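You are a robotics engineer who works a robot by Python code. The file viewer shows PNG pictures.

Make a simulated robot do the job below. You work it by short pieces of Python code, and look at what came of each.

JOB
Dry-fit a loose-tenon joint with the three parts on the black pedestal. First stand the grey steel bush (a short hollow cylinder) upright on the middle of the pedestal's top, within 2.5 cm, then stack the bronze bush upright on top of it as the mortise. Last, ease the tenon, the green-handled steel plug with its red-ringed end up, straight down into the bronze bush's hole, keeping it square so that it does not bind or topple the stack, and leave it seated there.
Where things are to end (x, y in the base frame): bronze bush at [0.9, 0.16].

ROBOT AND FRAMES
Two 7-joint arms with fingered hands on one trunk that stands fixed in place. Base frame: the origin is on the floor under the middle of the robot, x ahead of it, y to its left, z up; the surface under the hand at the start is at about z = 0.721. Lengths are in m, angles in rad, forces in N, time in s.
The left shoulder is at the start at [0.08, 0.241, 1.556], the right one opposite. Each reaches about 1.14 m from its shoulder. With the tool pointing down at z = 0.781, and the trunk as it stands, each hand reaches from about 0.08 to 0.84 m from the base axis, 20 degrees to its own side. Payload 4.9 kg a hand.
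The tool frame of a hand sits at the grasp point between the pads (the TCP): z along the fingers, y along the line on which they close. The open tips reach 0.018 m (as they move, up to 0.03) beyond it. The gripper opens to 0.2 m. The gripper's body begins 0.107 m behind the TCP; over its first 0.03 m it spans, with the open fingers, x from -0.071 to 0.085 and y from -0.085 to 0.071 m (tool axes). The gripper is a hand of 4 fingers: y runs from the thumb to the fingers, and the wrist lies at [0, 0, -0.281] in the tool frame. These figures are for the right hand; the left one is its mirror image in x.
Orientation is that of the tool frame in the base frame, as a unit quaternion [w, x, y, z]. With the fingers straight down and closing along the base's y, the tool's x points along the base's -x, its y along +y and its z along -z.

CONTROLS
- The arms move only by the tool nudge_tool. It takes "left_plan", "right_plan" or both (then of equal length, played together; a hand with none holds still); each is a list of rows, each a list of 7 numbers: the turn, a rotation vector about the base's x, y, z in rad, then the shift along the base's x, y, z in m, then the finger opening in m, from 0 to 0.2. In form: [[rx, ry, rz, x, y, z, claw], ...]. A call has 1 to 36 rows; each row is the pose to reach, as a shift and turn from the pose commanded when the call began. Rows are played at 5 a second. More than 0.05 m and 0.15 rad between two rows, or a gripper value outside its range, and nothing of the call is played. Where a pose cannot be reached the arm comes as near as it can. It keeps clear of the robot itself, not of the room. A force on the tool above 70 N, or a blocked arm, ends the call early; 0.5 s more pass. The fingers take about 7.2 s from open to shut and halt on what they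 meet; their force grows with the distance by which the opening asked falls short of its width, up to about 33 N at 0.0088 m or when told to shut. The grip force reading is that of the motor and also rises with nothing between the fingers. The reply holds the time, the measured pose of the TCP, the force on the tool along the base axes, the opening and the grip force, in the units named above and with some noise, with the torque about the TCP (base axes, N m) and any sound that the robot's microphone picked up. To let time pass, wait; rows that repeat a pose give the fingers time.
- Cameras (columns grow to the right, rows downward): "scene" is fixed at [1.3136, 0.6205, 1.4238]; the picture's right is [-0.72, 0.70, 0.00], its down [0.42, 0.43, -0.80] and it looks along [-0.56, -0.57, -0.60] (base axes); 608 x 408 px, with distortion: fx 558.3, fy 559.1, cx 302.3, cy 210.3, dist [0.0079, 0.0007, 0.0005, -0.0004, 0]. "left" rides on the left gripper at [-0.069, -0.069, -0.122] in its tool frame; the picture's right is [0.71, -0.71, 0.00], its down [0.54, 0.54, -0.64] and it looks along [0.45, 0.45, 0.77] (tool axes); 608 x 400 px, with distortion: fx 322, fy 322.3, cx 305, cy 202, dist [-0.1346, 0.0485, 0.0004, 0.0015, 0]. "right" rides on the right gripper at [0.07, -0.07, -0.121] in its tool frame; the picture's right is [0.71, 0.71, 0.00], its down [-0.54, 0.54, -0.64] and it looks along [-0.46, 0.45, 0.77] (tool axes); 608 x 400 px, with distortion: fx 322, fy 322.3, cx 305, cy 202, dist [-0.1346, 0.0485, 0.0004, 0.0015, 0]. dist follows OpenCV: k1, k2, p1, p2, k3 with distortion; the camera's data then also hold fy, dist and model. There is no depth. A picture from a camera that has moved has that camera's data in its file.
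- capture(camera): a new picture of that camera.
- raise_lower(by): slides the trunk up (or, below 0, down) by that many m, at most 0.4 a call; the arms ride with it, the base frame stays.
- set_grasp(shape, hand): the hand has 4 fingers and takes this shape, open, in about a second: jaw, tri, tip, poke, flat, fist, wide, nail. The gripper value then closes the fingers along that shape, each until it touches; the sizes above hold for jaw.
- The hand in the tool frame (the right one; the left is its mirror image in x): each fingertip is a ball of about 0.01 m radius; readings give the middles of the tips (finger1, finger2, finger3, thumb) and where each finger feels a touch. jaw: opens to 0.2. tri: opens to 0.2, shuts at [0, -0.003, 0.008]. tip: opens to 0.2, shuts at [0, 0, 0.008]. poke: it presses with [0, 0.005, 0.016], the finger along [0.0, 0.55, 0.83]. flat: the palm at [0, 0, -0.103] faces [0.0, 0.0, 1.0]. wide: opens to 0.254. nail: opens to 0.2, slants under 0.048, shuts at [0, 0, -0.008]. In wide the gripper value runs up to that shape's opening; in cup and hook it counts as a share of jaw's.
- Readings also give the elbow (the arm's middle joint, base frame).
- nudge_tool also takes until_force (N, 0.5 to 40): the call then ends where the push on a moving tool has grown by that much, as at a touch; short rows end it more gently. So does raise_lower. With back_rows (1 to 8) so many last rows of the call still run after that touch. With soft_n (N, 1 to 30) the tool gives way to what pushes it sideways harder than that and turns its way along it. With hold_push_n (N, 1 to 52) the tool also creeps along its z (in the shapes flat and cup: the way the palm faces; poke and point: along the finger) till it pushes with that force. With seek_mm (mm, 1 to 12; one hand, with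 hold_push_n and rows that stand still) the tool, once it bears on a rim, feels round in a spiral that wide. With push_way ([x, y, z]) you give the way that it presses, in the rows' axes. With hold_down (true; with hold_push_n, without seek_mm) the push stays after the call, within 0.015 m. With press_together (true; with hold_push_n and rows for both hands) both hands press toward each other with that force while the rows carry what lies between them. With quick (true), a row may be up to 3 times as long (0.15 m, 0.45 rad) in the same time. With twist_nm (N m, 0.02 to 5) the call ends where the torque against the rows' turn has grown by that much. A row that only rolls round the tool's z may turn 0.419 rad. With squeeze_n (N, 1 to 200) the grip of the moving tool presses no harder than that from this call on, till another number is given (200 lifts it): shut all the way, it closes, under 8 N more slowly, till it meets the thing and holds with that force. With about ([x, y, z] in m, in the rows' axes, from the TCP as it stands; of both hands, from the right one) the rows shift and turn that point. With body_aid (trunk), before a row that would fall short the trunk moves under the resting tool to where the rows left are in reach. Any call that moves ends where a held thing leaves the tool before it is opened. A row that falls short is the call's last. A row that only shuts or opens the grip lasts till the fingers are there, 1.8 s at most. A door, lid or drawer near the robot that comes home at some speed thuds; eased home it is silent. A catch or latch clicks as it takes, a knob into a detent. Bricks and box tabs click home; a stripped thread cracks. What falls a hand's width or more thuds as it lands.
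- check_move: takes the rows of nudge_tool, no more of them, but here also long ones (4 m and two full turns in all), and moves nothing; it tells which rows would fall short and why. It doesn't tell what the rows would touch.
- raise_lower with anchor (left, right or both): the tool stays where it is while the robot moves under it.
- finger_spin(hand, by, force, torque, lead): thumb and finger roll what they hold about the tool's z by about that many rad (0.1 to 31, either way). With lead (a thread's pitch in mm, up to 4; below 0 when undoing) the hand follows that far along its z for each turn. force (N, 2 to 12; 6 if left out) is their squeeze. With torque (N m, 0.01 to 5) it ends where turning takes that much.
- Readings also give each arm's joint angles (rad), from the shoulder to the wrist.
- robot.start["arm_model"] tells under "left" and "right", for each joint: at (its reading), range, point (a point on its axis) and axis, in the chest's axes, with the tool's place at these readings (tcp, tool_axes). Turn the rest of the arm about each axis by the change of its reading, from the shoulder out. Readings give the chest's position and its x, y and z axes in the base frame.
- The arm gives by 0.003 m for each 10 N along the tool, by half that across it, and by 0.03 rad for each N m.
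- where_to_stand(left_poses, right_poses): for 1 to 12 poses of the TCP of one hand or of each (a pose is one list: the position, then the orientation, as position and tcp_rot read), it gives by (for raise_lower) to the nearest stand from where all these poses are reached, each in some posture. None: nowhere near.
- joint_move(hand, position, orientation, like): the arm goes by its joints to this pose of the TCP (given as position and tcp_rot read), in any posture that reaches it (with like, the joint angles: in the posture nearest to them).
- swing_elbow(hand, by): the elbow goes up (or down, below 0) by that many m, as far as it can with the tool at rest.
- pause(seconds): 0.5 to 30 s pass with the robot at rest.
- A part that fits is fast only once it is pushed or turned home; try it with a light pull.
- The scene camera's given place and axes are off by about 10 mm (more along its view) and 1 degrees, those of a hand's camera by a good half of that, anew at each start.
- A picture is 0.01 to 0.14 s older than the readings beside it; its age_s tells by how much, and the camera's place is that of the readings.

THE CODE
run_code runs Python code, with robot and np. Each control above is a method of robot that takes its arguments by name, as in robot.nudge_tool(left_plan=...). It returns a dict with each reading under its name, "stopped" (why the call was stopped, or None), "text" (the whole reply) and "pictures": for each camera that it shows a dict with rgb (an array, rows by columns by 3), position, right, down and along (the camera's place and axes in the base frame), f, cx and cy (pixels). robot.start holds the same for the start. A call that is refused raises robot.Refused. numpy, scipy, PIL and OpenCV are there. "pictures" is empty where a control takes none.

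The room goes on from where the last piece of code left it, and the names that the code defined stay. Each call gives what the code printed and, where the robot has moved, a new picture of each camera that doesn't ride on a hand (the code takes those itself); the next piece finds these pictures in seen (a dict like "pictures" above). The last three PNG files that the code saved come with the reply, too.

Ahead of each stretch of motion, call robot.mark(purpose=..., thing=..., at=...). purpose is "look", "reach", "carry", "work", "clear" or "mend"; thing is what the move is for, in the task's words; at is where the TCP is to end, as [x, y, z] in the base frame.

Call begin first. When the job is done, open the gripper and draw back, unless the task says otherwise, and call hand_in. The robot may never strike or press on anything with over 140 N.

Request:
begin()

```text
The code runs in /workdir/runs/start0.
t: 0.0
left_position: [0.5034, 0.3032, 0.9646]
left_tcp_rot: [0.0, 0.001, 1.0, 0.0]
left_contact_force: [0.5, -0.3, -0.5]
left_moment: [-0.01, 0.0, -0.01]
left_width: 0.1998
left_grip_force: 0.1
left_shape: jaw
left_fingertips: [[-0.1096, 0.0002, 0.0078], [-0.0005, 0.1106, 0.0076], [0.1096, -0.0007, 0.0086], [0.0006, -0.1102, 0.0082]]
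left_joint angles: [0.087, -0.017, 0.058, 2.033, 0.002, -2.011, 1.426]
left_elbow: [0.1149, 0.247, 1.1057]
right_position: [0.5763, -0.1088, 0.9541]
right_tcp_rot: [0.0, 0.0, 1.0, 0.001]
right_contact_force: [0.0, -0.2, -0.8]
right_moment: [-0.02, -0.01, 0.01]
right_width: 0.1997
right_grip_force: 0.2
right_shape: jaw
right_fingertips: [[0.1083, 0.0006, 0.0076], [-0.0004, 0.1089, 0.0075], [-0.1092, -0.0001, 0.0073], [-0.0007, -0.11, 0.0075]]
right_joint angles: [-0.138, 0.162, -0.14, 1.792, 0.024, -1.951, -1.286]
right_elbow: [0.1936, -0.2183, 1.1231]
trunk travel left (down, up): [-0.573, 0.267]
chest position: [0.0055, 0.0023, 1.556]
chest axes: [[1.0, 0.0, -0.003], [0.0, 1.0, -0.0005], [0.003, 0.0005, 1.0]]
at 0 s; pictures: scene
```

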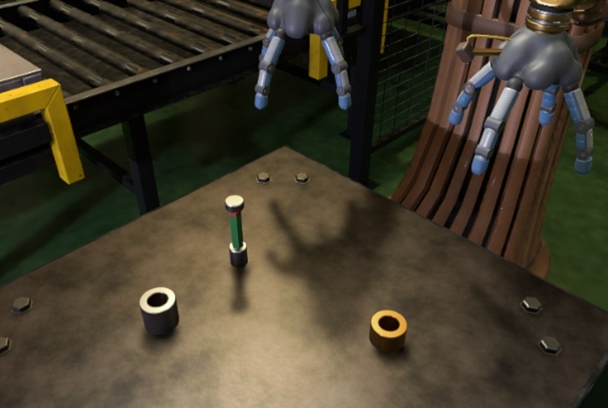

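```python
from PIL import Image
import cv2, json
print({k:v for k,v in robot.start.items() if k not in('pictures','text')})
P={}
for c in ['scene','left','right']:
    r=robot.capture(camera=c)
    P[c]=r['pictures'][c]
    print(c,{k:v for k,v in P[c].items() if k!='rgb'})
    im=Image.fromarray(P[c]['rgb']); im.resize((im.width*2,im.height*2),Image.LANCZOS).save(c+'0.png')
```

```text
{'stopped': None, 't': 0.0, 'left_position': [0.5034, 0.3032, 0.9646], 'left_tcp_rot': [0.0, 0.001, 1.0, 0.0], 'left_contact_force': [0.5, -0.3, -0.5], 'left_moment': [-0.01, 0.0, -0.01], 'left_width': 0.1998, 'left_grip_force': 0.1, 'left_shape': 'jaw', 'left_fingertips': [[-0.1096, 0.0002, 0.0078], [-0.0005, 0.1106, 0.0076], [0.1096, -0.0007, 0.0086], [0.0006, -0.1102, 0.0082]], 'left_joint angles': [0.087, -0.017, 0.058, 2.033, 0.002, -2.011, 1.426], 'left_elbow': [0.1149, 0.247, 1.1057], 'right_position': [0.5763, -0.1088, 0.9541], 'right_tcp_rot': [0.0, 0.0, 1.0, 0.001], 'right_contact_force': [0.0, -0.2, -0.8], 'right_moment': [-0.02, -0.01, 0.01], 'right_width': 0.1997, 'right_grip_force': 0.2, 'right_shape': 'jaw', 'right_fingertips': [[0.1083, 0.0006, 0.0076], [-0.0004, 0.1089, 0.0075], [-0.1092, -0.0001, 0.0073], [-0.0007, -0.11, 0.0075]], 'right_joint angles': [-0.138, 0.162, -0.14, 1.792, 0.024, -1.951, -1.286], 'right_elbow': [0.1936, -0.2183, 1.1231], 'trunk travel left (down, up)': [-0.573, 0.267], 'chest position': [0.0055, 0.0023, 1.556], 'chest axes': [[1.0, 0.0, -0.003], [0.0, 1.0, -0.0005], [0.003, 0.0005, 1.0]], 'arm_model': {'left': {'at': [0.08674, -0.01763, 0.05812, 2.03313, 0.0014, -2.01097, 1.42663], 'range': [[-1.8675, 1.8675], [-1.15192, 2.16421], [-2.56563, 2.56563], [0.03491, 2.56563], [-2.86234, 2.86234], [-2.00713, 2.00713], [-3.00197, 3.00197]], 'point':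 [[0.075, 0.2401, 0.1108], [0.0754, 0.2402, 0.0005], [0.0734, 0.24, -0.1337], [0.1098, 0.2457, -0.4473], [0.2454, 0.2654, -0.4274], [0.4958, 0.3018, -0.3059], [0.4963, 0.3019, -0.3759]], 'axis': [[-0.003, -0.0005, 1.0], [0.0866, -0.9962, -0.0002], [0.0146, 0.001, 0.9999], [0.1443, -0.9895, -0.0011], [-0.8921, -0.1297, -0.4329], [0.1437, -0.9896, 0.0002], [-0.0074, -0.0009, 1.0]], 'slides': [False, False, False, False, False, False, False], 'tcp': [0.4978, 0.3021, -0.5866], 'tool_axes': [[-1.0, 0.0, -0.0074], [-0.0001, 1.0, 0.0009], [0.0074, 0.0009, -1.0]]}, 'right': {'at': [-0.13806, 0.16232, -0.13945, 1.79228, 0.02374, -1.9511, -1.28648], 'range': [[-1.8675, 1.8675], [-1.15192, 2.16421], [-2.56563, 2.56563], [0.03491, 2.56563], [-2.86234, 2.86234], [-2.00713, 2.00713], [-3.00197, 3.00197]], 'point': [[0.075, -0.2417, 0.1106], [0.0754, -0.2417, 0.0003], [0.0972, -0.2386, -0.1321], [0.1875, -0.2203, -0.4341], [0.3202, -0.1825, -0.4228], [0.5699, -0.1094, -0.3174], [0.5702, -0.1093, -0.3874]], 'axis': [[0.003, 0.0005, -1.0], [0.1376, -0.9905, -0.0001], [0.163, 0.0227, -0.9864], [0.2721, -0.962, 0.0228], [0.8894, 0.2604, 0.3757], [0.2807, -0.9598, 0.0009], [0.0048, 0.0005, -1.0]], 'slides': [False, False, False, False, False, False, False], 'tcp': [0.5712, -0.1092, -0.5981], 'tool_axes': [[-1.0, -0.0001, -0.0048], [-0.0001, 1.0, 0.0005], [0.0048, 0.0005, -1.0]]}}}
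scene {'position': array([1.3136, 0.6205, 1.4238]), 'right': array([-0.7174,  0.6967,  0.    ]), 'down': array([ 0.4186,  0.431 , -0.7994]), 'along': array([-0.5569, -0.5735, -0.6008]), 'f': 558.3, 'cx': 302.3, 'cy': 210.3, 'fy': 559.1, 'dist': array([ 0.0079,  0.0007,  0.0005, -0.0004,  0.    ]), 'model': 'radial', 'age_s': 0.119}
left {'position': array([0.5729, 0.2357, 1.0859]), 'right': array([-0.7073, -0.7069, -0.0023]), 'down': array([-0.543 ,  0.5412,  0.6421]), 'along': array([-0.4526,  0.4554, -0.7667]), 'f': 322.0, 'cx': 305.0, 'cy': 202.0, 'fy': 322.3, 'dist': array([-0.1346,  0.0485,  0.0004,  0.0015,  0.    ]), 'model': 'radial', 'age_s': 0.034}
right {'position': array([ 0.5077, -0.1786,  1.0758]), 'right': array([-7.078e-01,  7.064e-01,  7.000e-04]), 'down': array([0.5422, 0.5426, 0.6416]), 'along': array([ 0.4529,  0.4544, -0.767 ]), 'f': 322.0, 'cx': 305.0, 'cy': 202.0, 'fy': 322.3, 'dist': array([-0.1346,  0.0485,  0.0004,  0.0015,  0.    ]), 'model': 'radial', 'age_s': 0.031}
at 0 s; pictures: scene0.png, left0.png, right0.png
```

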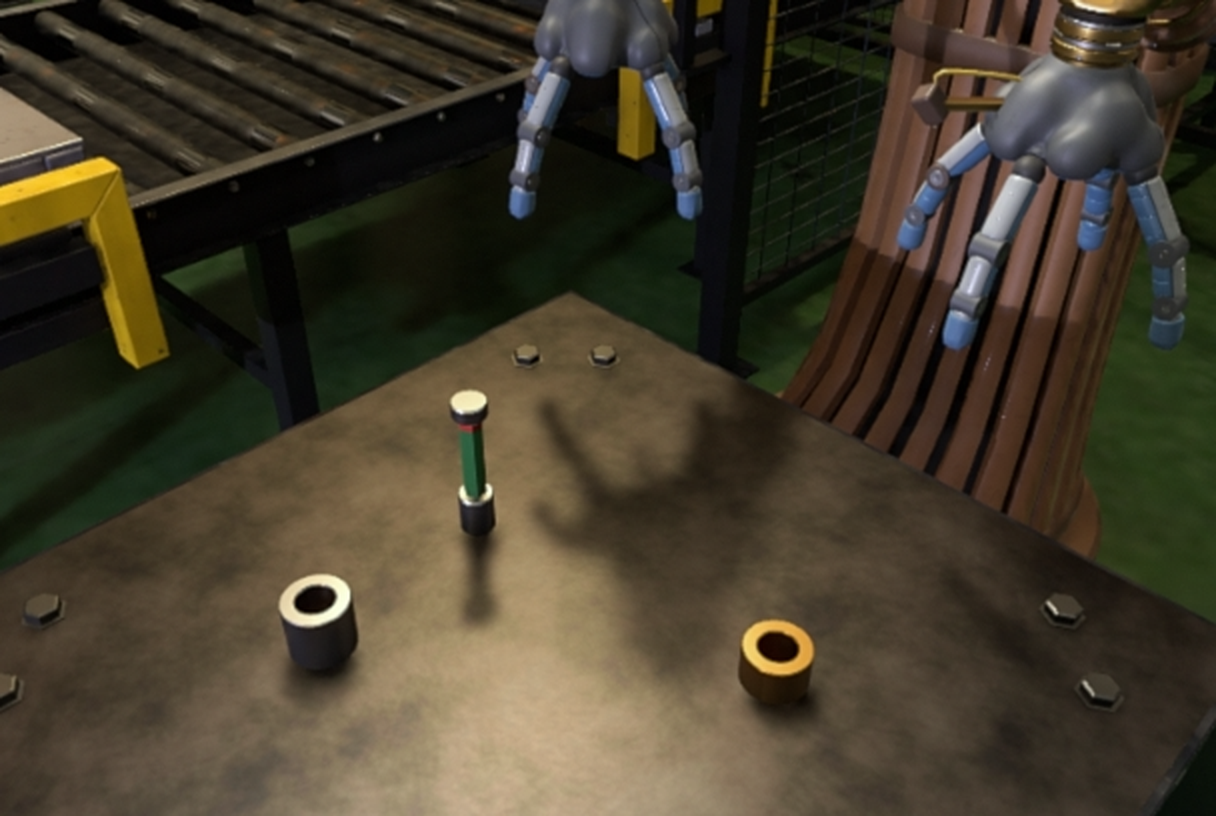

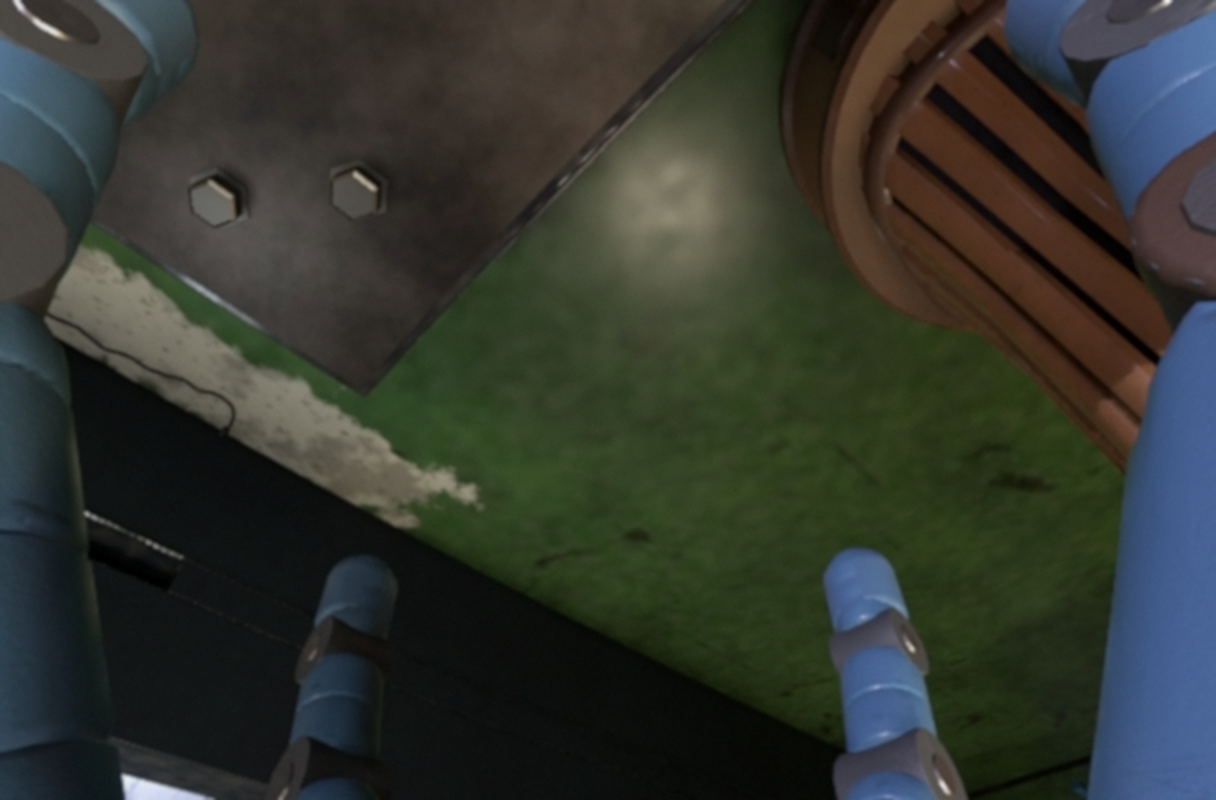

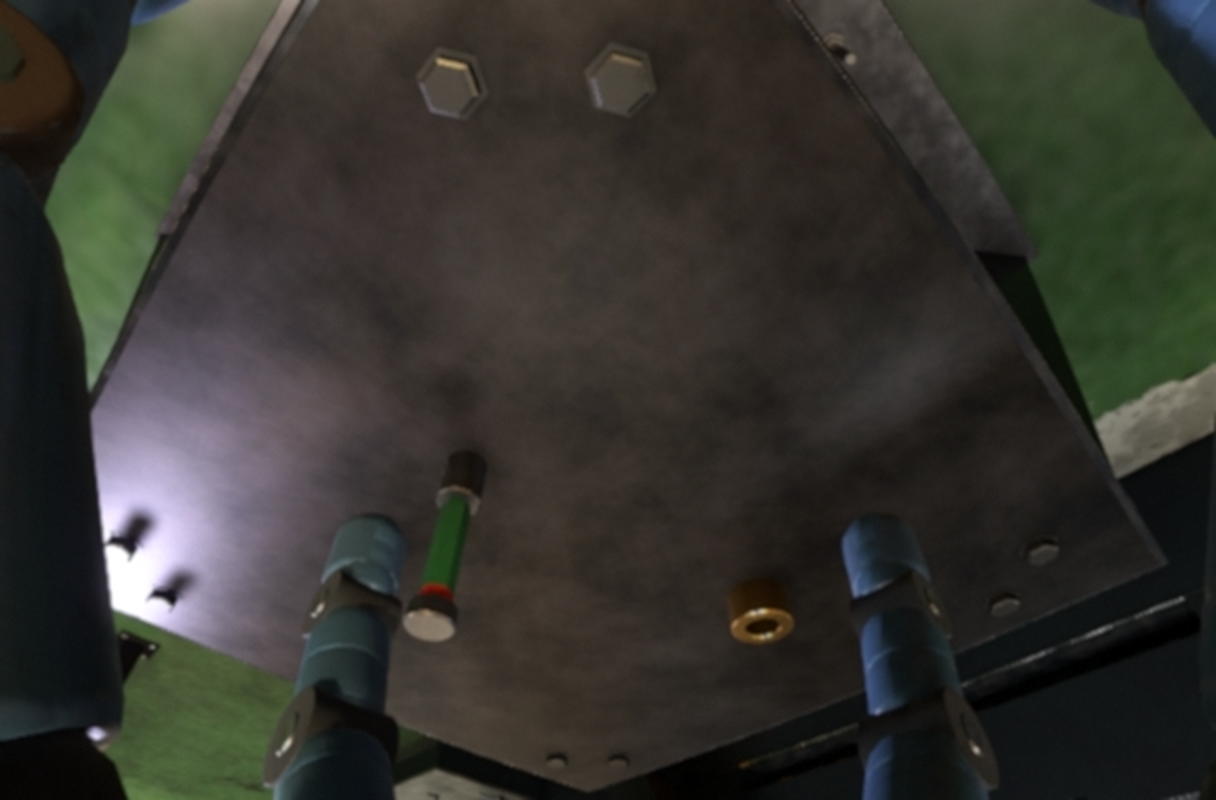

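```python
from scipy.spatial.transform import Rotation as Rot
from scipy.optimize import least_squares
np.set_printoptions(precision=4,suppress=True,linewidth=150)
def Kd(p): return np.array([[p['f'],0,p['cx']],[0,p['fy'],p['cy']],[0,0,1.]]),np.array(p['dist'],float)
def Rc(p):
    R=np.array([p['right'],p['down'],p['along']],float).T
    u,s,v=np.linalg.svd(R); return u@v
def ray(p,uv):
    K,d=Kd(p)
    n=cv2.undistortPointsIter(np.array([[uv]],float),K,d,None,None,(3,100,1e-9))[0,0]
    v=Rc(p)@np.array([n[0],n[1],1.]); return v/np.linalg.norm(v)
def onz(p,uv,z):
    v=ray(p,uv); o=np.array(p['position']); return o+v*(z-o[2])/v[2]
def proj(p,X):
    K,d=Kd(p); X=np.atleast_2d(np.array(X,float))
    Xc=(X-p['position'])@Rc(p)
    return cv2.projectPoints(Xc,np.zeros(3),np.zeros(3),K,d)[0][:,0]
def tri(obs):
    A=np.zeros((3,3));b=np.zeros(3)
    for p,uv in obs:
        v=ray(p,uv);M=np.eye(3)-np.outer(v,v);A+=M;b+=M@p['position']
    X=np.linalg.solve(A,b)
    return X,[proj(p,X)[0]-uv for p,uv in obs]
h=lambda u,v:((u+.5)/2-.5,(v+.5)/2-.5)
F={'scene':dict(A=(571,292),A1=(526,355),A2=(603,355),B1=(1062,606),B2=(1099,687),C1=(43,606),steel=(316,598),bronze=(777,647),plug=(469,402)),
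'right':dict(A1=(451,89),A2=(620,85),C1=(122,549),C2=(162,601),B1=(1043,553),B2=(1005,606),D1=(556,762),D2=(619,762),B=(1166,563),D=(590,791),bronze=(762,625),plug=(430,626)),
'left':dict(B1=(355,196),B2=(212,202),B=(366,393))}
for c in F:
    for k,uv in F[c].items(): print(c,k,onz(P[c],h(*uv),0.721+(0.008 if len(k)==2 else 0)))
for k in ['A1','A2','B1','B2','C1','B','bronze','plug']:
    print(k,tri([(P[c],h(*F[c][k])) for c in F if k in F[c]]))
def crop(p,box,s,name,gain=1.0,gamma=1.0):
    a=p['rgb'].astype(float)/255
    a=np.clip((a*gain)**gamma,0,1)
    im=Image.fromarray((a*255).astype(np.uint8)).crop(box)
    im=im.resize((im.width*s,im.height*s),Image.BICUBIC)
    if name: im.save(name)
    return im
crop(P['scene'],(120,180,280,350),6,'c1.png',gamma=.7)
crop(P['scene'],(350,290,430,370),10,'c2.png',gamma=.7)
crop(P['right'],(180,210,420,340),5,'c3.png',gamma=.6)
```

```text
scene A [ 0.5074 -0.2703  0.721 ]
scene A1 [ 0.6473 -0.1932  0.729 ]
scene A2 [ 0.5852 -0.1329  0.729 ]
scene B1 [0.573  0.4141 0.729 ]
scene B2 [0.6329 0.4767 0.729 ]
scene C1 [ 1.1923 -0.1878  0.729 ]
scene steel [ 1.0185 -0.0421  0.721 ]
scene bronze [0.7762 0.2708 0.721 ]
scene plug [ 0.7431 -0.1764  0.721 ]
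right A1 [ 0.6216 -0.1801  0.729 ]
right A2 [ 0.5598 -0.1194  0.729 ]
right C1 [ 1.1676 -0.1754  0.729 ]
right C2 [ 1.2305 -0.115   0.729 ]
right B1 [0.5539 0.4415 0.729 ]
right B2 [0.6164 0.5041 0.729 ]
right D1 [1.2327 0.4382 0.729 ]
right D2 [1.1686 0.5002 0.729 ]
right B [0.4686 0.5736 0.721 ]
right D [1.3038 0.5725 0.721 ]
right bronze [0.8166 0.3535 0.721 ]
right plug [1.0641 0.1116 0.721 ]
left B1 [0.5805 0.4412 0.729 ]
left B2 [0.6443 0.5054 0.729 ]
left B [0.4939 0.5734 0.721 ]
A1 (array([ 0.6338, -0.1897,  0.721 ]), [array([5.6923, 1.261 ]), array([-12.6303,   0.43  ])])
A2 (array([ 0.5705, -0.1283,  0.7246]), [array([ 6.1231, -0.0753]), array([-13.464 ,   0.3114])])
B1 (array([0.5701, 0.4249, 0.7378]), [array([ 8.1179, -1.2123]), array([-9.1712,  4.0943]), array([12.6946, -1.0053])])
B2 (array([0.6308, 0.486 , 0.7391]), [array([ 8.079 , -1.5873]), array([-7.9153,  4.0088]), array([12.9177, -0.7219])])
C1 (array([ 1.1895, -0.1806,  0.7248]), [array([4.1048, 3.1105]), array([-4.7849,  1.7545])])
B (array([0.4794, 0.5873, 0.7106]), [array([-7.0295,  0.8887]), array([5.3111, 5.8376])])
bronze (array([0.7924, 0.2925, 0.7548]), [array([ 6.3093, -1.5721]), array([-5.4976, -0.9089])])
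plug (array([ 0.8541, -0.0072,  0.8614]), [array([4.9858, 1.7773]), array([-7.0218,  1.5957])])
at 0 s; pictures: c1.png, c2.png, c3.png
```

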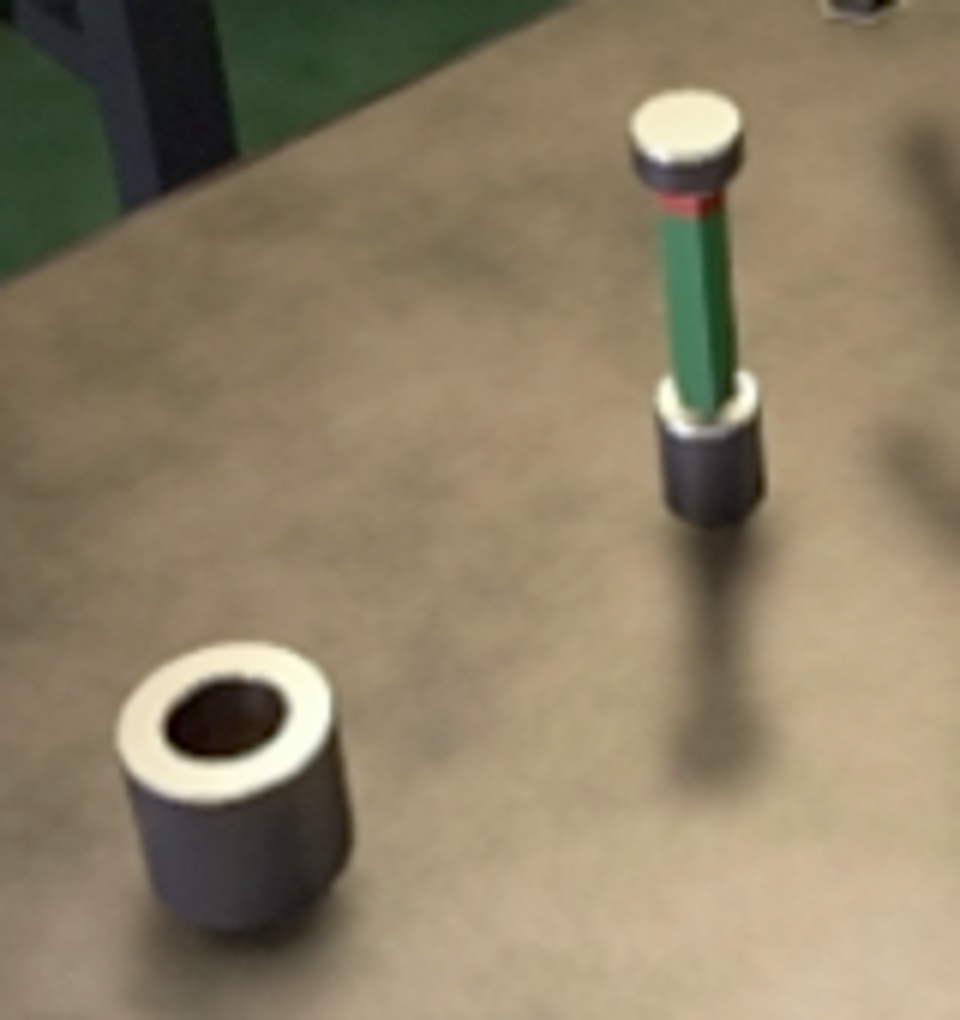

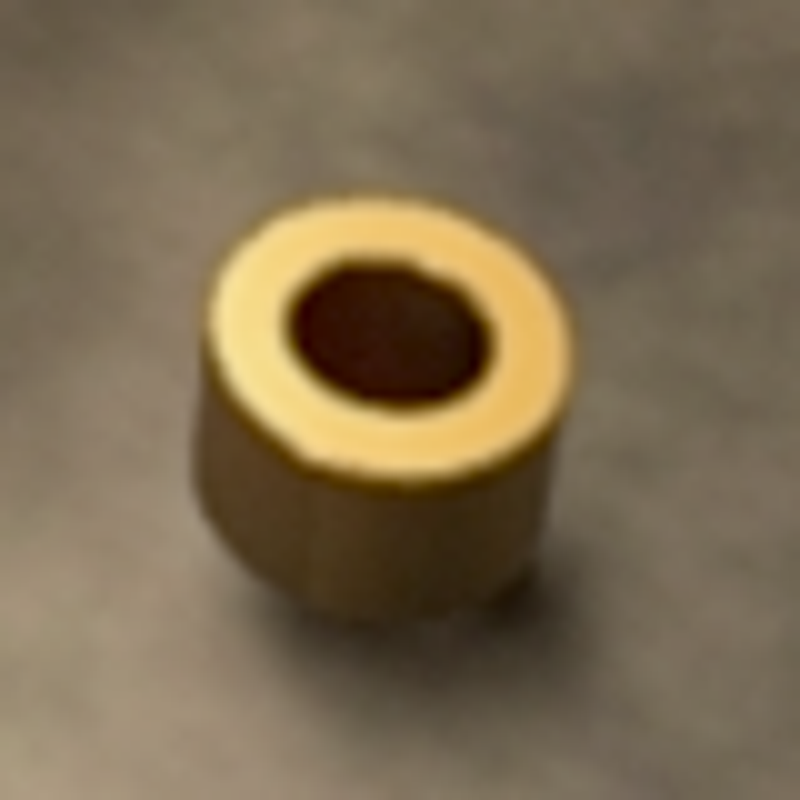

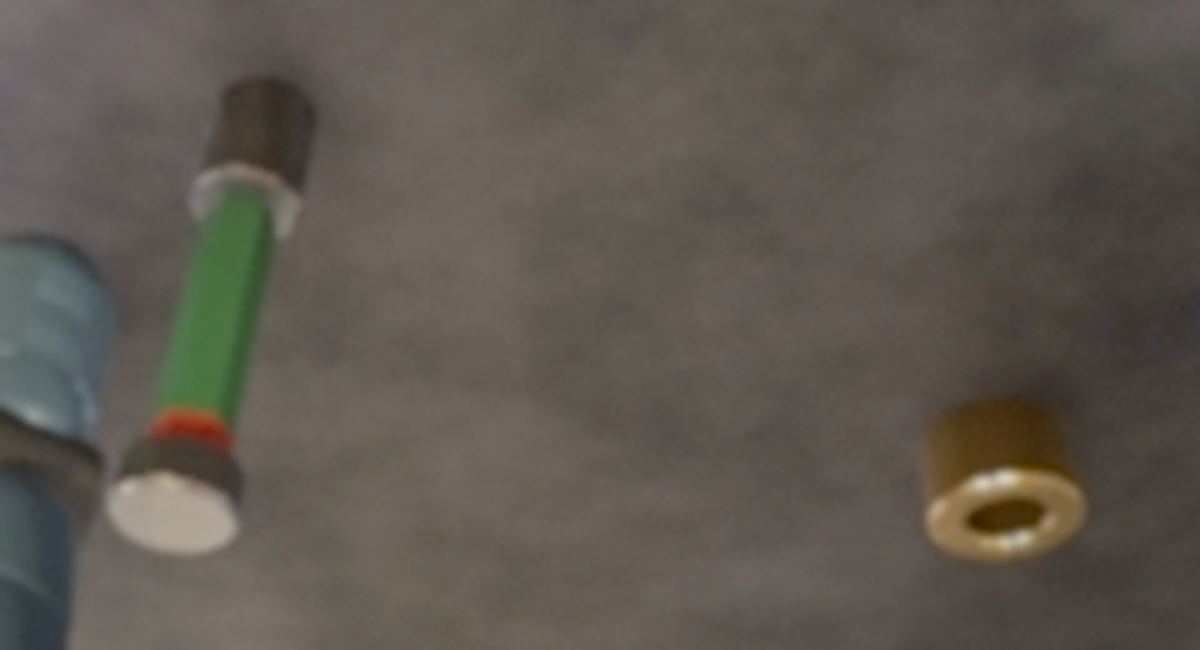

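```python
from PIL import ImageDraw
def cap(c,n=6):
    rs=[robot.capture(camera=c) for i in range(n)]
    p=dict(rs[0]['pictures'][c])
    p['rgb']=np.mean([r['pictures'][c]['rgb'].astype(float) for r in rs],0)
    for k in ['position','right','down','along']: p[k]=np.mean([r['pictures'][c][k] for r in rs],0)
    p['reads']=[{k:v for k,v in r.items() if k!='pictures'} for r in rs]
    return p
P0={c:cap(c) for c in ['scene','left','right']}
print(P0['scene']['reads'][0])
def sheet(items,name,half=14,s=10,cols=5,gamma=.6):
    W=2*half*s
    rows=(len(items)+cols-1)//cols
    S=Image.new('RGB',(W*cols,W*rows))
    for i,(lab,p,uv) in enumerate(items):
        u0,v0=int(round(uv[0]))-half,int(round(uv[1]))-half
        im=crop(p,(u0,v0,u0+2*half,v0+2*half),s,None,gamma=gamma)
        d=ImageDraw.Draw(im)
        x,y=(uv[0]-u0+.5)*s,(uv[1]-v0+.5)*s
        d.line([x-6,y,x+6,y],fill='red');d.line([x,y-6,x,y+6],fill='red')
        d.text((3,3),f"{lab} {uv[0]:.1f},{uv[1]:.1f}",fill='yellow')
        S.paste(im,((i%cols)*W,(i//cols)*W))
    S.save(name)
it=[(c+k,P0[c],h(*uv)) for c in F for k,uv in F[c].items() if len(k)<=2]
sheet(it,'s1.png')
def Rq(q): return Rot.from_quat([q[1],q[2],q[3],q[0]])
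def tipsW(r,hd): return Rq(r[hd+'_tcp_rot']).apply(r[hd+'_fingertips'])+r[hd+'_position']
it=[]
for hd in ['left','right']:
    for c in ['scene',hd]:
        for i,uv in enumerate(proj(P0[c],tipsW(robot.start,hd))):
            if 0<uv[0]<608 and 0<uv[1]<400: it.append((f'{c}-{hd}{i}',P0[c],uv))
sheet(it,'s2.png',half=28,s=6,cols=4)
```

```text
{'stopped': None, 'text': 'taken', 'taken': ''}
at 0 s; pictures: s1.png, s2.png
```

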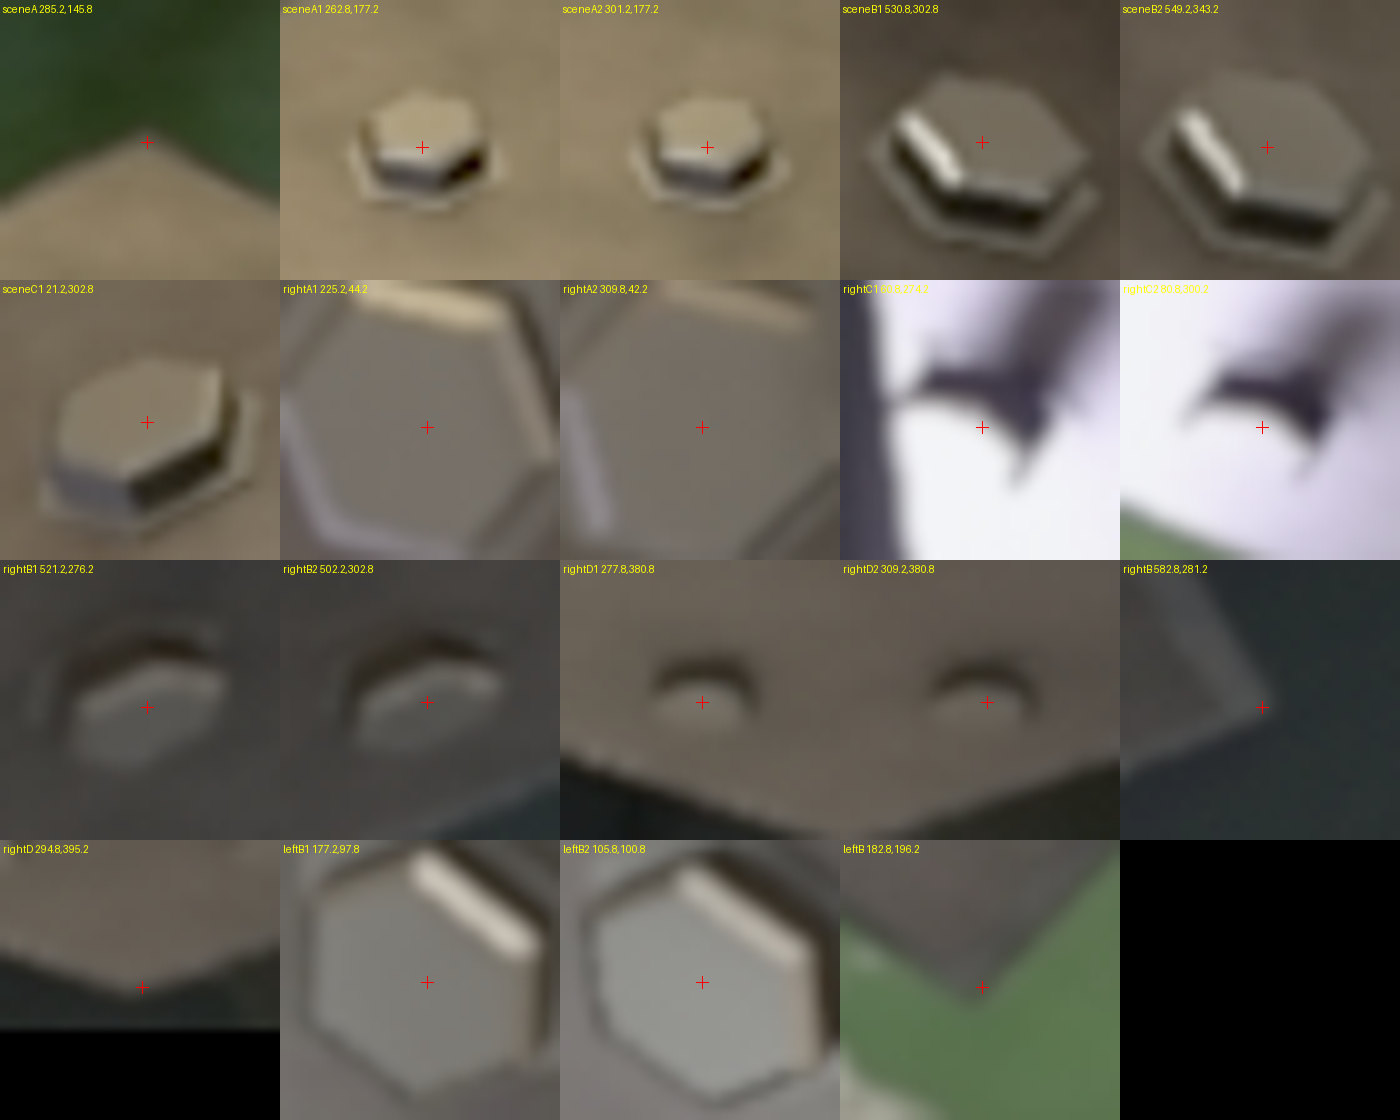

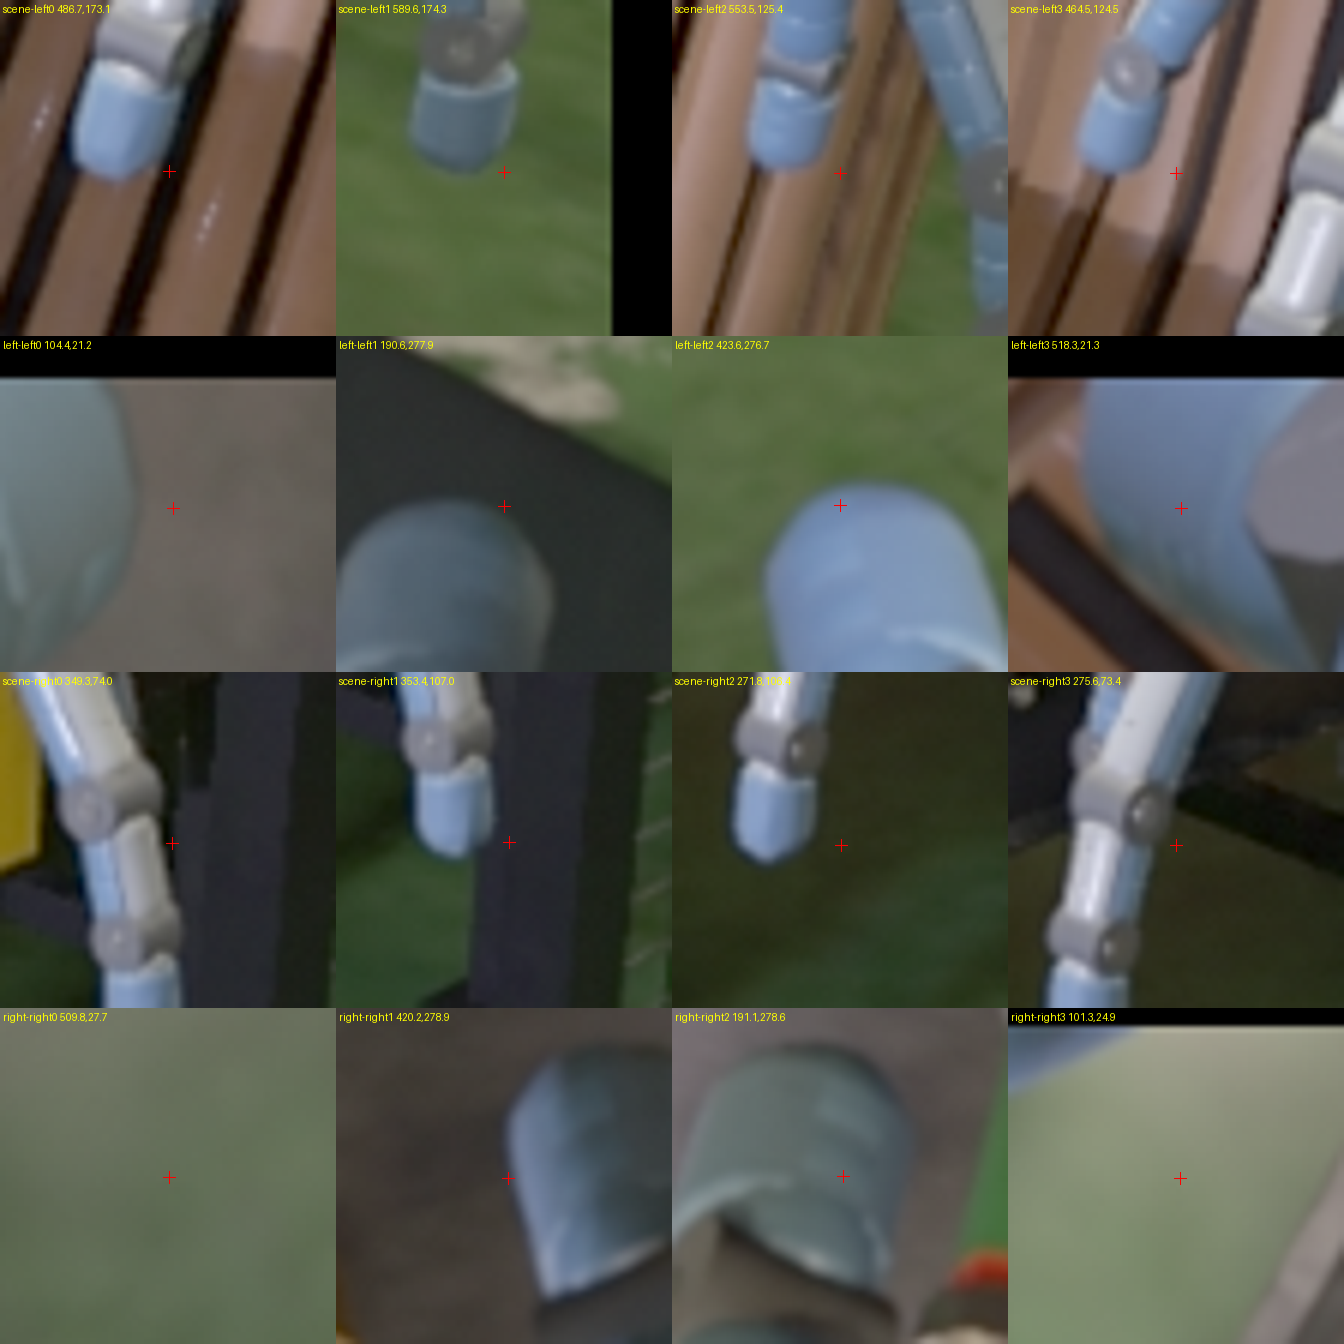

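```python
OB={'scene':dict(A=(285.2,144.3),A1=(263.1,175.2),A2=(301.6,175.3),B1=(532.2,302.2),B2=(550.3,342.2),C1=(20.5,302.2),
  left0=(477.4,168.8),left1=(582.1,168.6),left2=(544.3,120.4),left3=(454,119.8),right1=(344.4,104.7),right2=(260,104.4),
  bronze=(350+39.0-.5,290+33.6-.5),plug=(120+686/6-.5,180+127/6-.5)),
'right':dict(A1=(223.9,44.3),A2=(310.2,41.7),B1=(521.3,277.1),B2=(502.2,303.4),D1=(277.8,381.3),D2=(308.5,381.3),B=(584,281.5),D=(294.1,396.2),C1=(58.1,276),C2=(78.9,301.5),
  right1=(437.5,271.7),right2=(184.8,271.8),bronze=(180+1006/5-.5,210+516/5-.5),plug=(180+173/5-.5,210+514/5-.5)),
'left':dict(B1=(176.6,97.6),B2=(106,101.3),B=(182.1,198.5),left1=(181.9,291.9),left2=(428.3,287.9))}
def corr(p,d):
    q=dict(p);R=Rc(p);q['position']=np.array(p['position'])+R@d[:3]
    R2=R@Rot.from_rotvec(d[3:]).as_matrix();q['right'],q['down'],q['along']=R2.T;return q
SG=dict(A=(-1,-1),B=(-1,1),C=(1,-1),D=(1,1))
def tablept(k,g):
    cx,cy,yaw,z,H,a,b,hb=g
    sx,sy=SG[k[0]]
    if len(k)==1: l=(H,H,-0.002)
    elif k in('A1','B2','C1','D2'): l=(a,b,hb)
    else: l=(b,a,hb)
    x,y=sx*l[0],sy*l[1]
    return np.array([cx+x*np.cos(yaw)-y*np.sin(yaw),cy+x*np.sin(yaw)+y*np.cos(yaw),z+l[2]])
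def res(x,pr=False):
    D=dict(scene=x[:6],left=x[6:12],right=x[12:18]);g=x[18:26];dr,dz=x[26:28];X=dict(bronze=x[28:31],plug=x[31:34])
    out=[]
    for c in OB:
        q=corr(P0[c],D[c])
        for k,uv in OB[c].items():
            if k in X: W=X[k];s=.5
            elif k[0] in SG: W=tablept(k,g);s=.5 if len(k)==2 else 1.5; s=1.5 if (c=='right' and k[0]=='C') else s
            else:
                hd=k[:-1];t=np.array(robot.start[hd+'_fingertips'][int(k[-1])]);t[:2]*=1+dr/.11;t[2]+=dz
                W=Rq(robot.start[hd+'_tcp_rot']).apply(t)+robot.start[hd+'_position'];s=1 if c=='scene' else 2
            e=proj(q,W)[0]-uv
            if pr: print(c,k,e)
            out+=list(e/s)
        f=1 if c=='scene' else .6
        out+=list(D[c][:3]/(np.array([.008,.008,.015])*f))+list(D[c][3:]/(.014*f))
    out+=[(g[0]-.9)/.004,(g[1]-.16)/.004,g[2]/.01,(g[3]-.721)/.003,dr/.005,dz/.005]
    return np.array(out)
x0=np.r_[np.zeros(18),.9,.16,0,.721,.42,.28,.34,.01,0,0,.79,.29,.76,.85,0,.86]
sol=least_squares(res,x0,x_scale=.01);x=sol.x;res(x,True)
sd=np.sqrt(np.diag(np.linalg.inv(sol.jac.T@sol.jac)))
print(x[:18].reshape(3,6),x[18:26],x[26:28],x[28:],sd,sep='\n')
CAL=dict(scene=x[:6],left=x[6:12],right=x[12:18]);G=x[18:26];XB=x.copy()
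```

```text
scene A [-0.9258  0.6377]
scene A1 [0.3764 0.0459]
scene A2 [ 0.2273 -0.0037]
scene B1 [-0.0775 -0.271 ]
scene B2 [ 0.2649 -0.0313]
scene C1 [-0.0453  0.0878]
scene left0 [0.0445 0.3255]
scene left1 [-0.3658  0.9173]
scene left2 [-0.251   0.0689]
scene left3 [0.0523 0.2029]
scene right1 [-0.2917 -0.7179]
scene right2 [ 0.2306 -0.5848]
scene bronze [-0.2701  0.0758]
scene plug [-0.1293 -0.0461]
right A1 [-0.0296 -0.4736]
right A2 [-0.14    0.3558]
right B1 [-0.4496  0.2598]
right B2 [-0.1034  0.0856]
right D1 [ 0.0912 -0.0785]
right D2 [0.1527 0.188 ]
right B [-0.3283 -0.5052]
right D [ 1.0096 -1.7793]
right C1 [-0.1362 -0.0601]
right C2 [0.3255 0.0501]
right right1 [0.8662 0.2967]
right right2 [-0.2724  0.3736]
right bronze [0.323  0.0453]
right plug [ 0.0964 -0.0163]
left B1 [0.2767 0.0703]
left B2 [ 0.0601 -0.1593]
left B [-2.0244  1.5594]
left left1 [-1.2097 -0.3412]
left left2 [-0.1016 -0.4551]
[[-0.0033  0.0024  0.0081  0.0005  0.0202  0.0088]
 [ 0.0021 -0.0042  0.0091 -0.0064  0.002   0.0118]
 [-0.0016  0.0102  0.0167 -0.0045 -0.0089  0.0031]]
[ 0.905   0.1597 -0.0015  0.7212  0.4156  0.2704  0.3304  0.0158]
[ 0.0019 -0.0026]
[ 0.7995  0.3     0.7598  0.849  -0.001   0.8645]
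[0.004  0.0031 0.0033 0.0024 0.0036 0.0021 0.0017 0.0023 0.0027 0.006  0.006  0.0042 0.0011 0.0018 0.0026 0.0019 0.0025 0.0025 0.0012 0.0013 0.0029
 0.0025 0.0022 0.0008 0.001  0.0022 0.0008 0.0025 0.0014 0.0013 0.0026 0.0015 0.0013 0.0026]
at 0 s; pictures: none, as the robot has not moved
```

```python
from scipy.ndimage import map_coordinates, gaussian_filter
def circ(c,r,th,R=None):
    L=np.c_[r*np.cos(th),r*np.sin(th),0*th]
    if R is not None: L=R.apply(L)
    return L+np.array(c)
def edges(p,pts,nrm,w=2.5,step=.1):
    s=np.arange(-w,w+1e-9,step);img=gaussian_filter(p['rgb'].astype(float),(.5,.5,0))
    U=pts[:,None,:]+s[None,:,None]*nrm[:,None,:]
    I=np.stack([map_coordinates(img[...,k],[U[...,1],U[...,0]],order=3,mode='nearest') for k in range(3)],-1)
    g=np.linalg.norm(np.gradient(I,step,axis=1),axis=-1);j=g.argmax(1)
    ok=(j>0)&(j<len(s)-1)
    return U[np.arange(len(pts)),j],g.max(1),ok
def circ_edges(p,c,r,th=None,w=2.5,R=None,gmin=4):
    if th is None: th=np.linspace(0,2*np.pi,72,endpoint=False)
    a=proj(p,circ(c,r,th,R));b=proj(p,circ(c,r,th+.01,R));t=b-a;t/=np.linalg.norm(t,axis=1)[:,None]
    e,g,ok=edges(p,a,np.c_[t[:,1],-t[:,0]],w);ok&=g>gmin
    return e[ok]
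def fitcirc(p,c,r,th=None,w=2.5,fixr=False,n=3,gmin=4):
    c=np.array(c,float)
    for i in range(n):
        e=circ_edges(p,c,r,th,w if i==0 else min(w,2),gmin=gmin)
        W=np.array([onz(p,u,c[2]) for u in e])
        f=lambda v:np.hypot(W[:,0]-v[0],W[:,1]-v[1])-(r if fixr else v[2])
        s=least_squares(f,[c[0],c[1],r],loss='soft_l1',f_scale=.0002,x_scale=.001)
        c[:2]=s.x[:2];r=r if fixr else s.x[2]
    return c,r,np.median(abs(s.fun)),len(e)
def overlay(p,box,s,curves,name=None,gamma=.7):
    im=crop(p,box,s,None,gamma=gamma);d=ImageDraw.Draw(im)
    for W in curves:
        for u in proj(p,W):
            x,y=(u[0]-box[0]+.5)*s,(u[1]-box[1]+.5)*s;d.ellipse([x-1,y-1,x+1,y+1],fill='red')
    if name: im.save(name)
    return im
TH=np.linspace(0,2*np.pi,48,endpoint=False)
S=corr(P0['scene'],CAL['scene']);Z0=.7212
cur=[]
for nm,uv,z,rs in [('steel',(157.2,299.3),.780,(.029,.016)),('bronze',(388.5,323.1),.760,(.029,.016)),('plug',(233.8,200.7),.8645,(.016,)),('pl2',(237.5,246.2),.758,(.016,))]:
    c=onz(S,uv,z)
    for r in rs:
        o=fitcirc(S,c,r);print(nm,o);cur+=[circ(o[0],o[1],TH)]
        if r==rs[0]: cur+=[circ([*o[0][:2],Z0],o[1],TH)]
overlay(S,(120,180,280,350),7,cur,'c1.png');overlay(S,(350,290,430,370),10,cur,'c2.png')
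down=[0,0,1,0]
print(robot.where_to_stand(left_poses=[[.9,.16,.76]+down,[.9,.16,.97]+down,[.849,0,.84]+down,[.8,.3,.75]+down]))
print(robot.where_to_stand(left_poses=[[1.04,.02,.76]+down]))
```

```text
steel (array([1.0316, 0.0232, 0.78  ]), np.float64(0.027574967623577768), np.float64(0.0002689765596050591), 72)
steel (array([1.0313, 0.0229, 0.78  ]), np.float64(0.0160525897723925), np.float64(0.00017236975050682196), 72)
bronze (array([0.799 , 0.3001, 0.76  ]), np.float64(0.027497007024617427), np.float64(0.0001860737494416738), 72)
bronze (array([0.7991, 0.3001, 0.76  ]), np.float64(0.016081942411699298), np.float64(0.00019238269499879772), 72)
plug (array([ 0.8484, -0.0019,  0.8645]), np.float64(0.015817873632909717), np.float64(0.0006340935243165924), 72)
pl2 (array([ 0.8468, -0.0054,  0.758 ]), np.float64(0.014823841390990914), np.float64(0.0008865153326130873), 63)
{'stopped': None, 'text': 'by: None', 'by': None, 'pictures': {}}
{'stopped': None, 'text': 'by: None', 'by': None, 'pictures': {}}
at 0 s; pictures: scene, c1.png, c2.png
```

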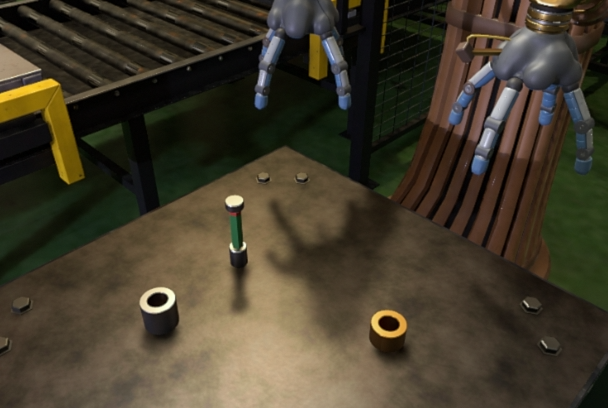

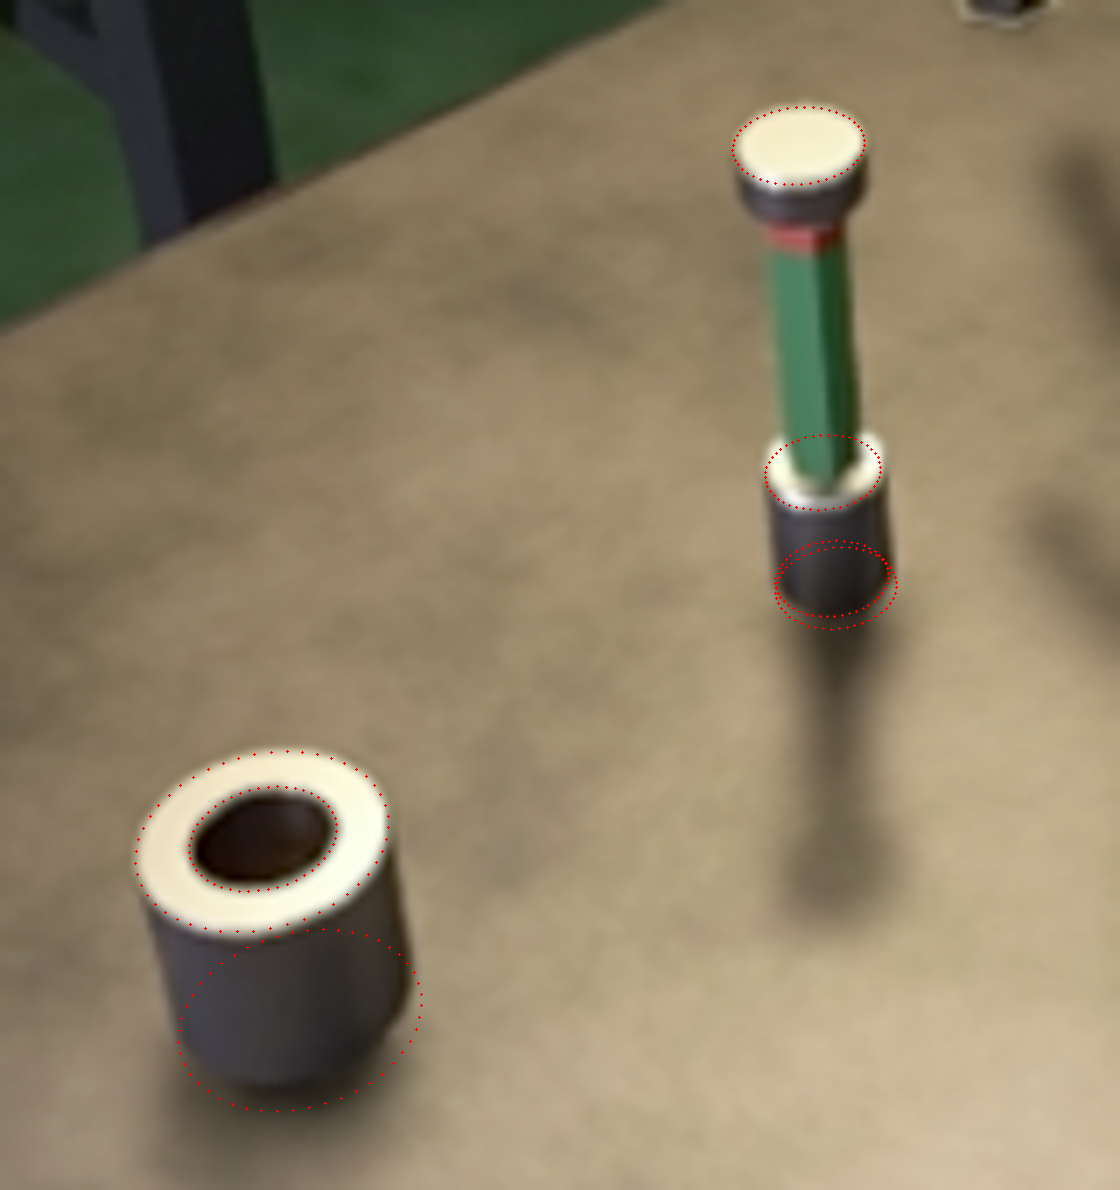

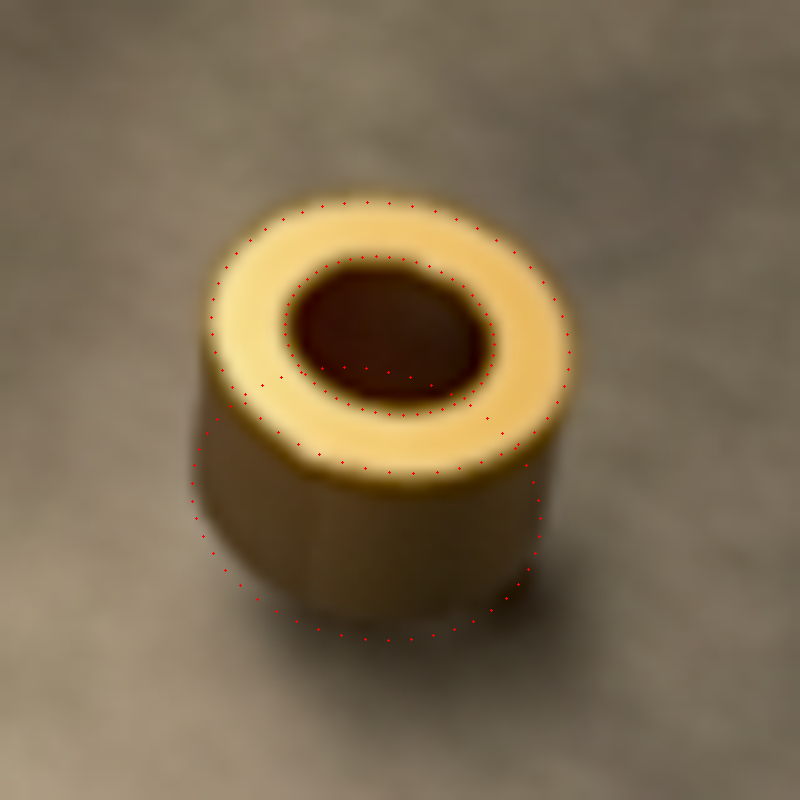

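```python
RD=Rot.from_quat([0,1,0,0])
def Q(R): q=R.as_quat(); return [float(q[3]),float(q[0]),float(q[1]),float(q[2])]
def ori(tilt,az,yaw):
    # fingers lean outward (toward azimuth az) by tilt; yaw about the vertical first; degrees
    a=np.radians(az);ax=np.array([np.sin(a),-np.cos(a),0])
    return Rot.from_rotvec(ax*np.radians(tilt))*Rot.from_euler('z',yaw,degrees=True)*RD
print(ori(20,0,0).apply([0,0,1]))
import time
t=time.time()
for hd,sy in [('left',.241),('right',-.241)]:
  for nm,p in dict(mid=[.9,.16,.755],midhi=[.9,.16,.95],plug=[.846,-.005,.84],bronze=[.797,.298,.745],steel=[1.028,.015,.755]).items():
    az=np.degrees(np.arctan2(p[1]-sy,p[0]-.08))
    print(hd,nm,round(az),[(tl,robot.where_to_stand(**{hd+'_poses':[p+Q(ori(tl,az,az))]})['by']) for tl in (0,5,10,15,20,25,30,35,40,45,50)])
print(time.time()-t)
```

```text
[ 0.342   0.     -0.9397]
left mid -6 [(0, None), (5, -0.5), (10, -0.5), (15, -0.5), (20, -0.5), (25, -0.5), (30, -0.5), (35, -0.4), (40, -0.4), (45, -0.3), (50, -0.3)]
left midhi -6 [(0, None), (5, -0.3), (10, -0.3), (15, -0.3), (20, -0.3), (25, -0.3), (30, -0.3), (35, -0.2), (40, -0.2), (45, -0.1), (50, -0.1)]
left plug -18 [(0, -0.4), (5, -0.4), (10, -0.4), (15, -0.4), (20, -0.4), (25, -0.4), (30, -0.3), (35, -0.3), (40, -0.2), (45, -0.2), (50, -0.2)]
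left bronze 5 [(0, -0.5), (5, -0.5), (10, -0.4), (15, -0.3), (20, -0.3), (25, -0.2), (30, -0.2), (35, -0.2), (40, -0.2), (45, -0.2), (50, -0.2)]
left steel -13 [(0, None), (5, None), (10, None), (15, None), (20, None), (25, None), (30, None), (35, -0.5), (40, -0.5), (45, -0.5), (50, -0.5)]
right mid 26 [(0, None), (5, None), (10, None), (15, None), (20, -0.5), (25, -0.5), (30, -0.5), (35, -0.5), (40, -0.5), (45, -0.5), (50, -0.5)]
right midhi 26 [(0, None), (5, None), (10, None), (15, None), (20, -0.3), (25, -0.3), (30, -0.3), (35, -0.3), (40, -0.3), (45, -0.4), (50, -0.4)]
right plug 17 [(0, -0.4), (5, -0.4), (10, -0.4), (15, -0.4), (20, -0.4), (25, -0.4), (30, -0.3), (35, -0.3), (40, -0.2), (45, -0.2), (50, -0.2)]
right bronze 37 [(0, None), (5, None), (10, None), (15, None), (20, -0.5), (25, -0.5), (30, -0.5), (35, -0.5), (40, -0.5), (45, -0.5), (50, -0.5)]
right steel 15 [(0, None), (5, None), (10, None), (15, None), (20, None), (25, None), (30, None), (35, None), (40, -0.5), (45, -0.5), (50, -0.5)]
14.878732919692993
at 0 s; pictures: scene
```

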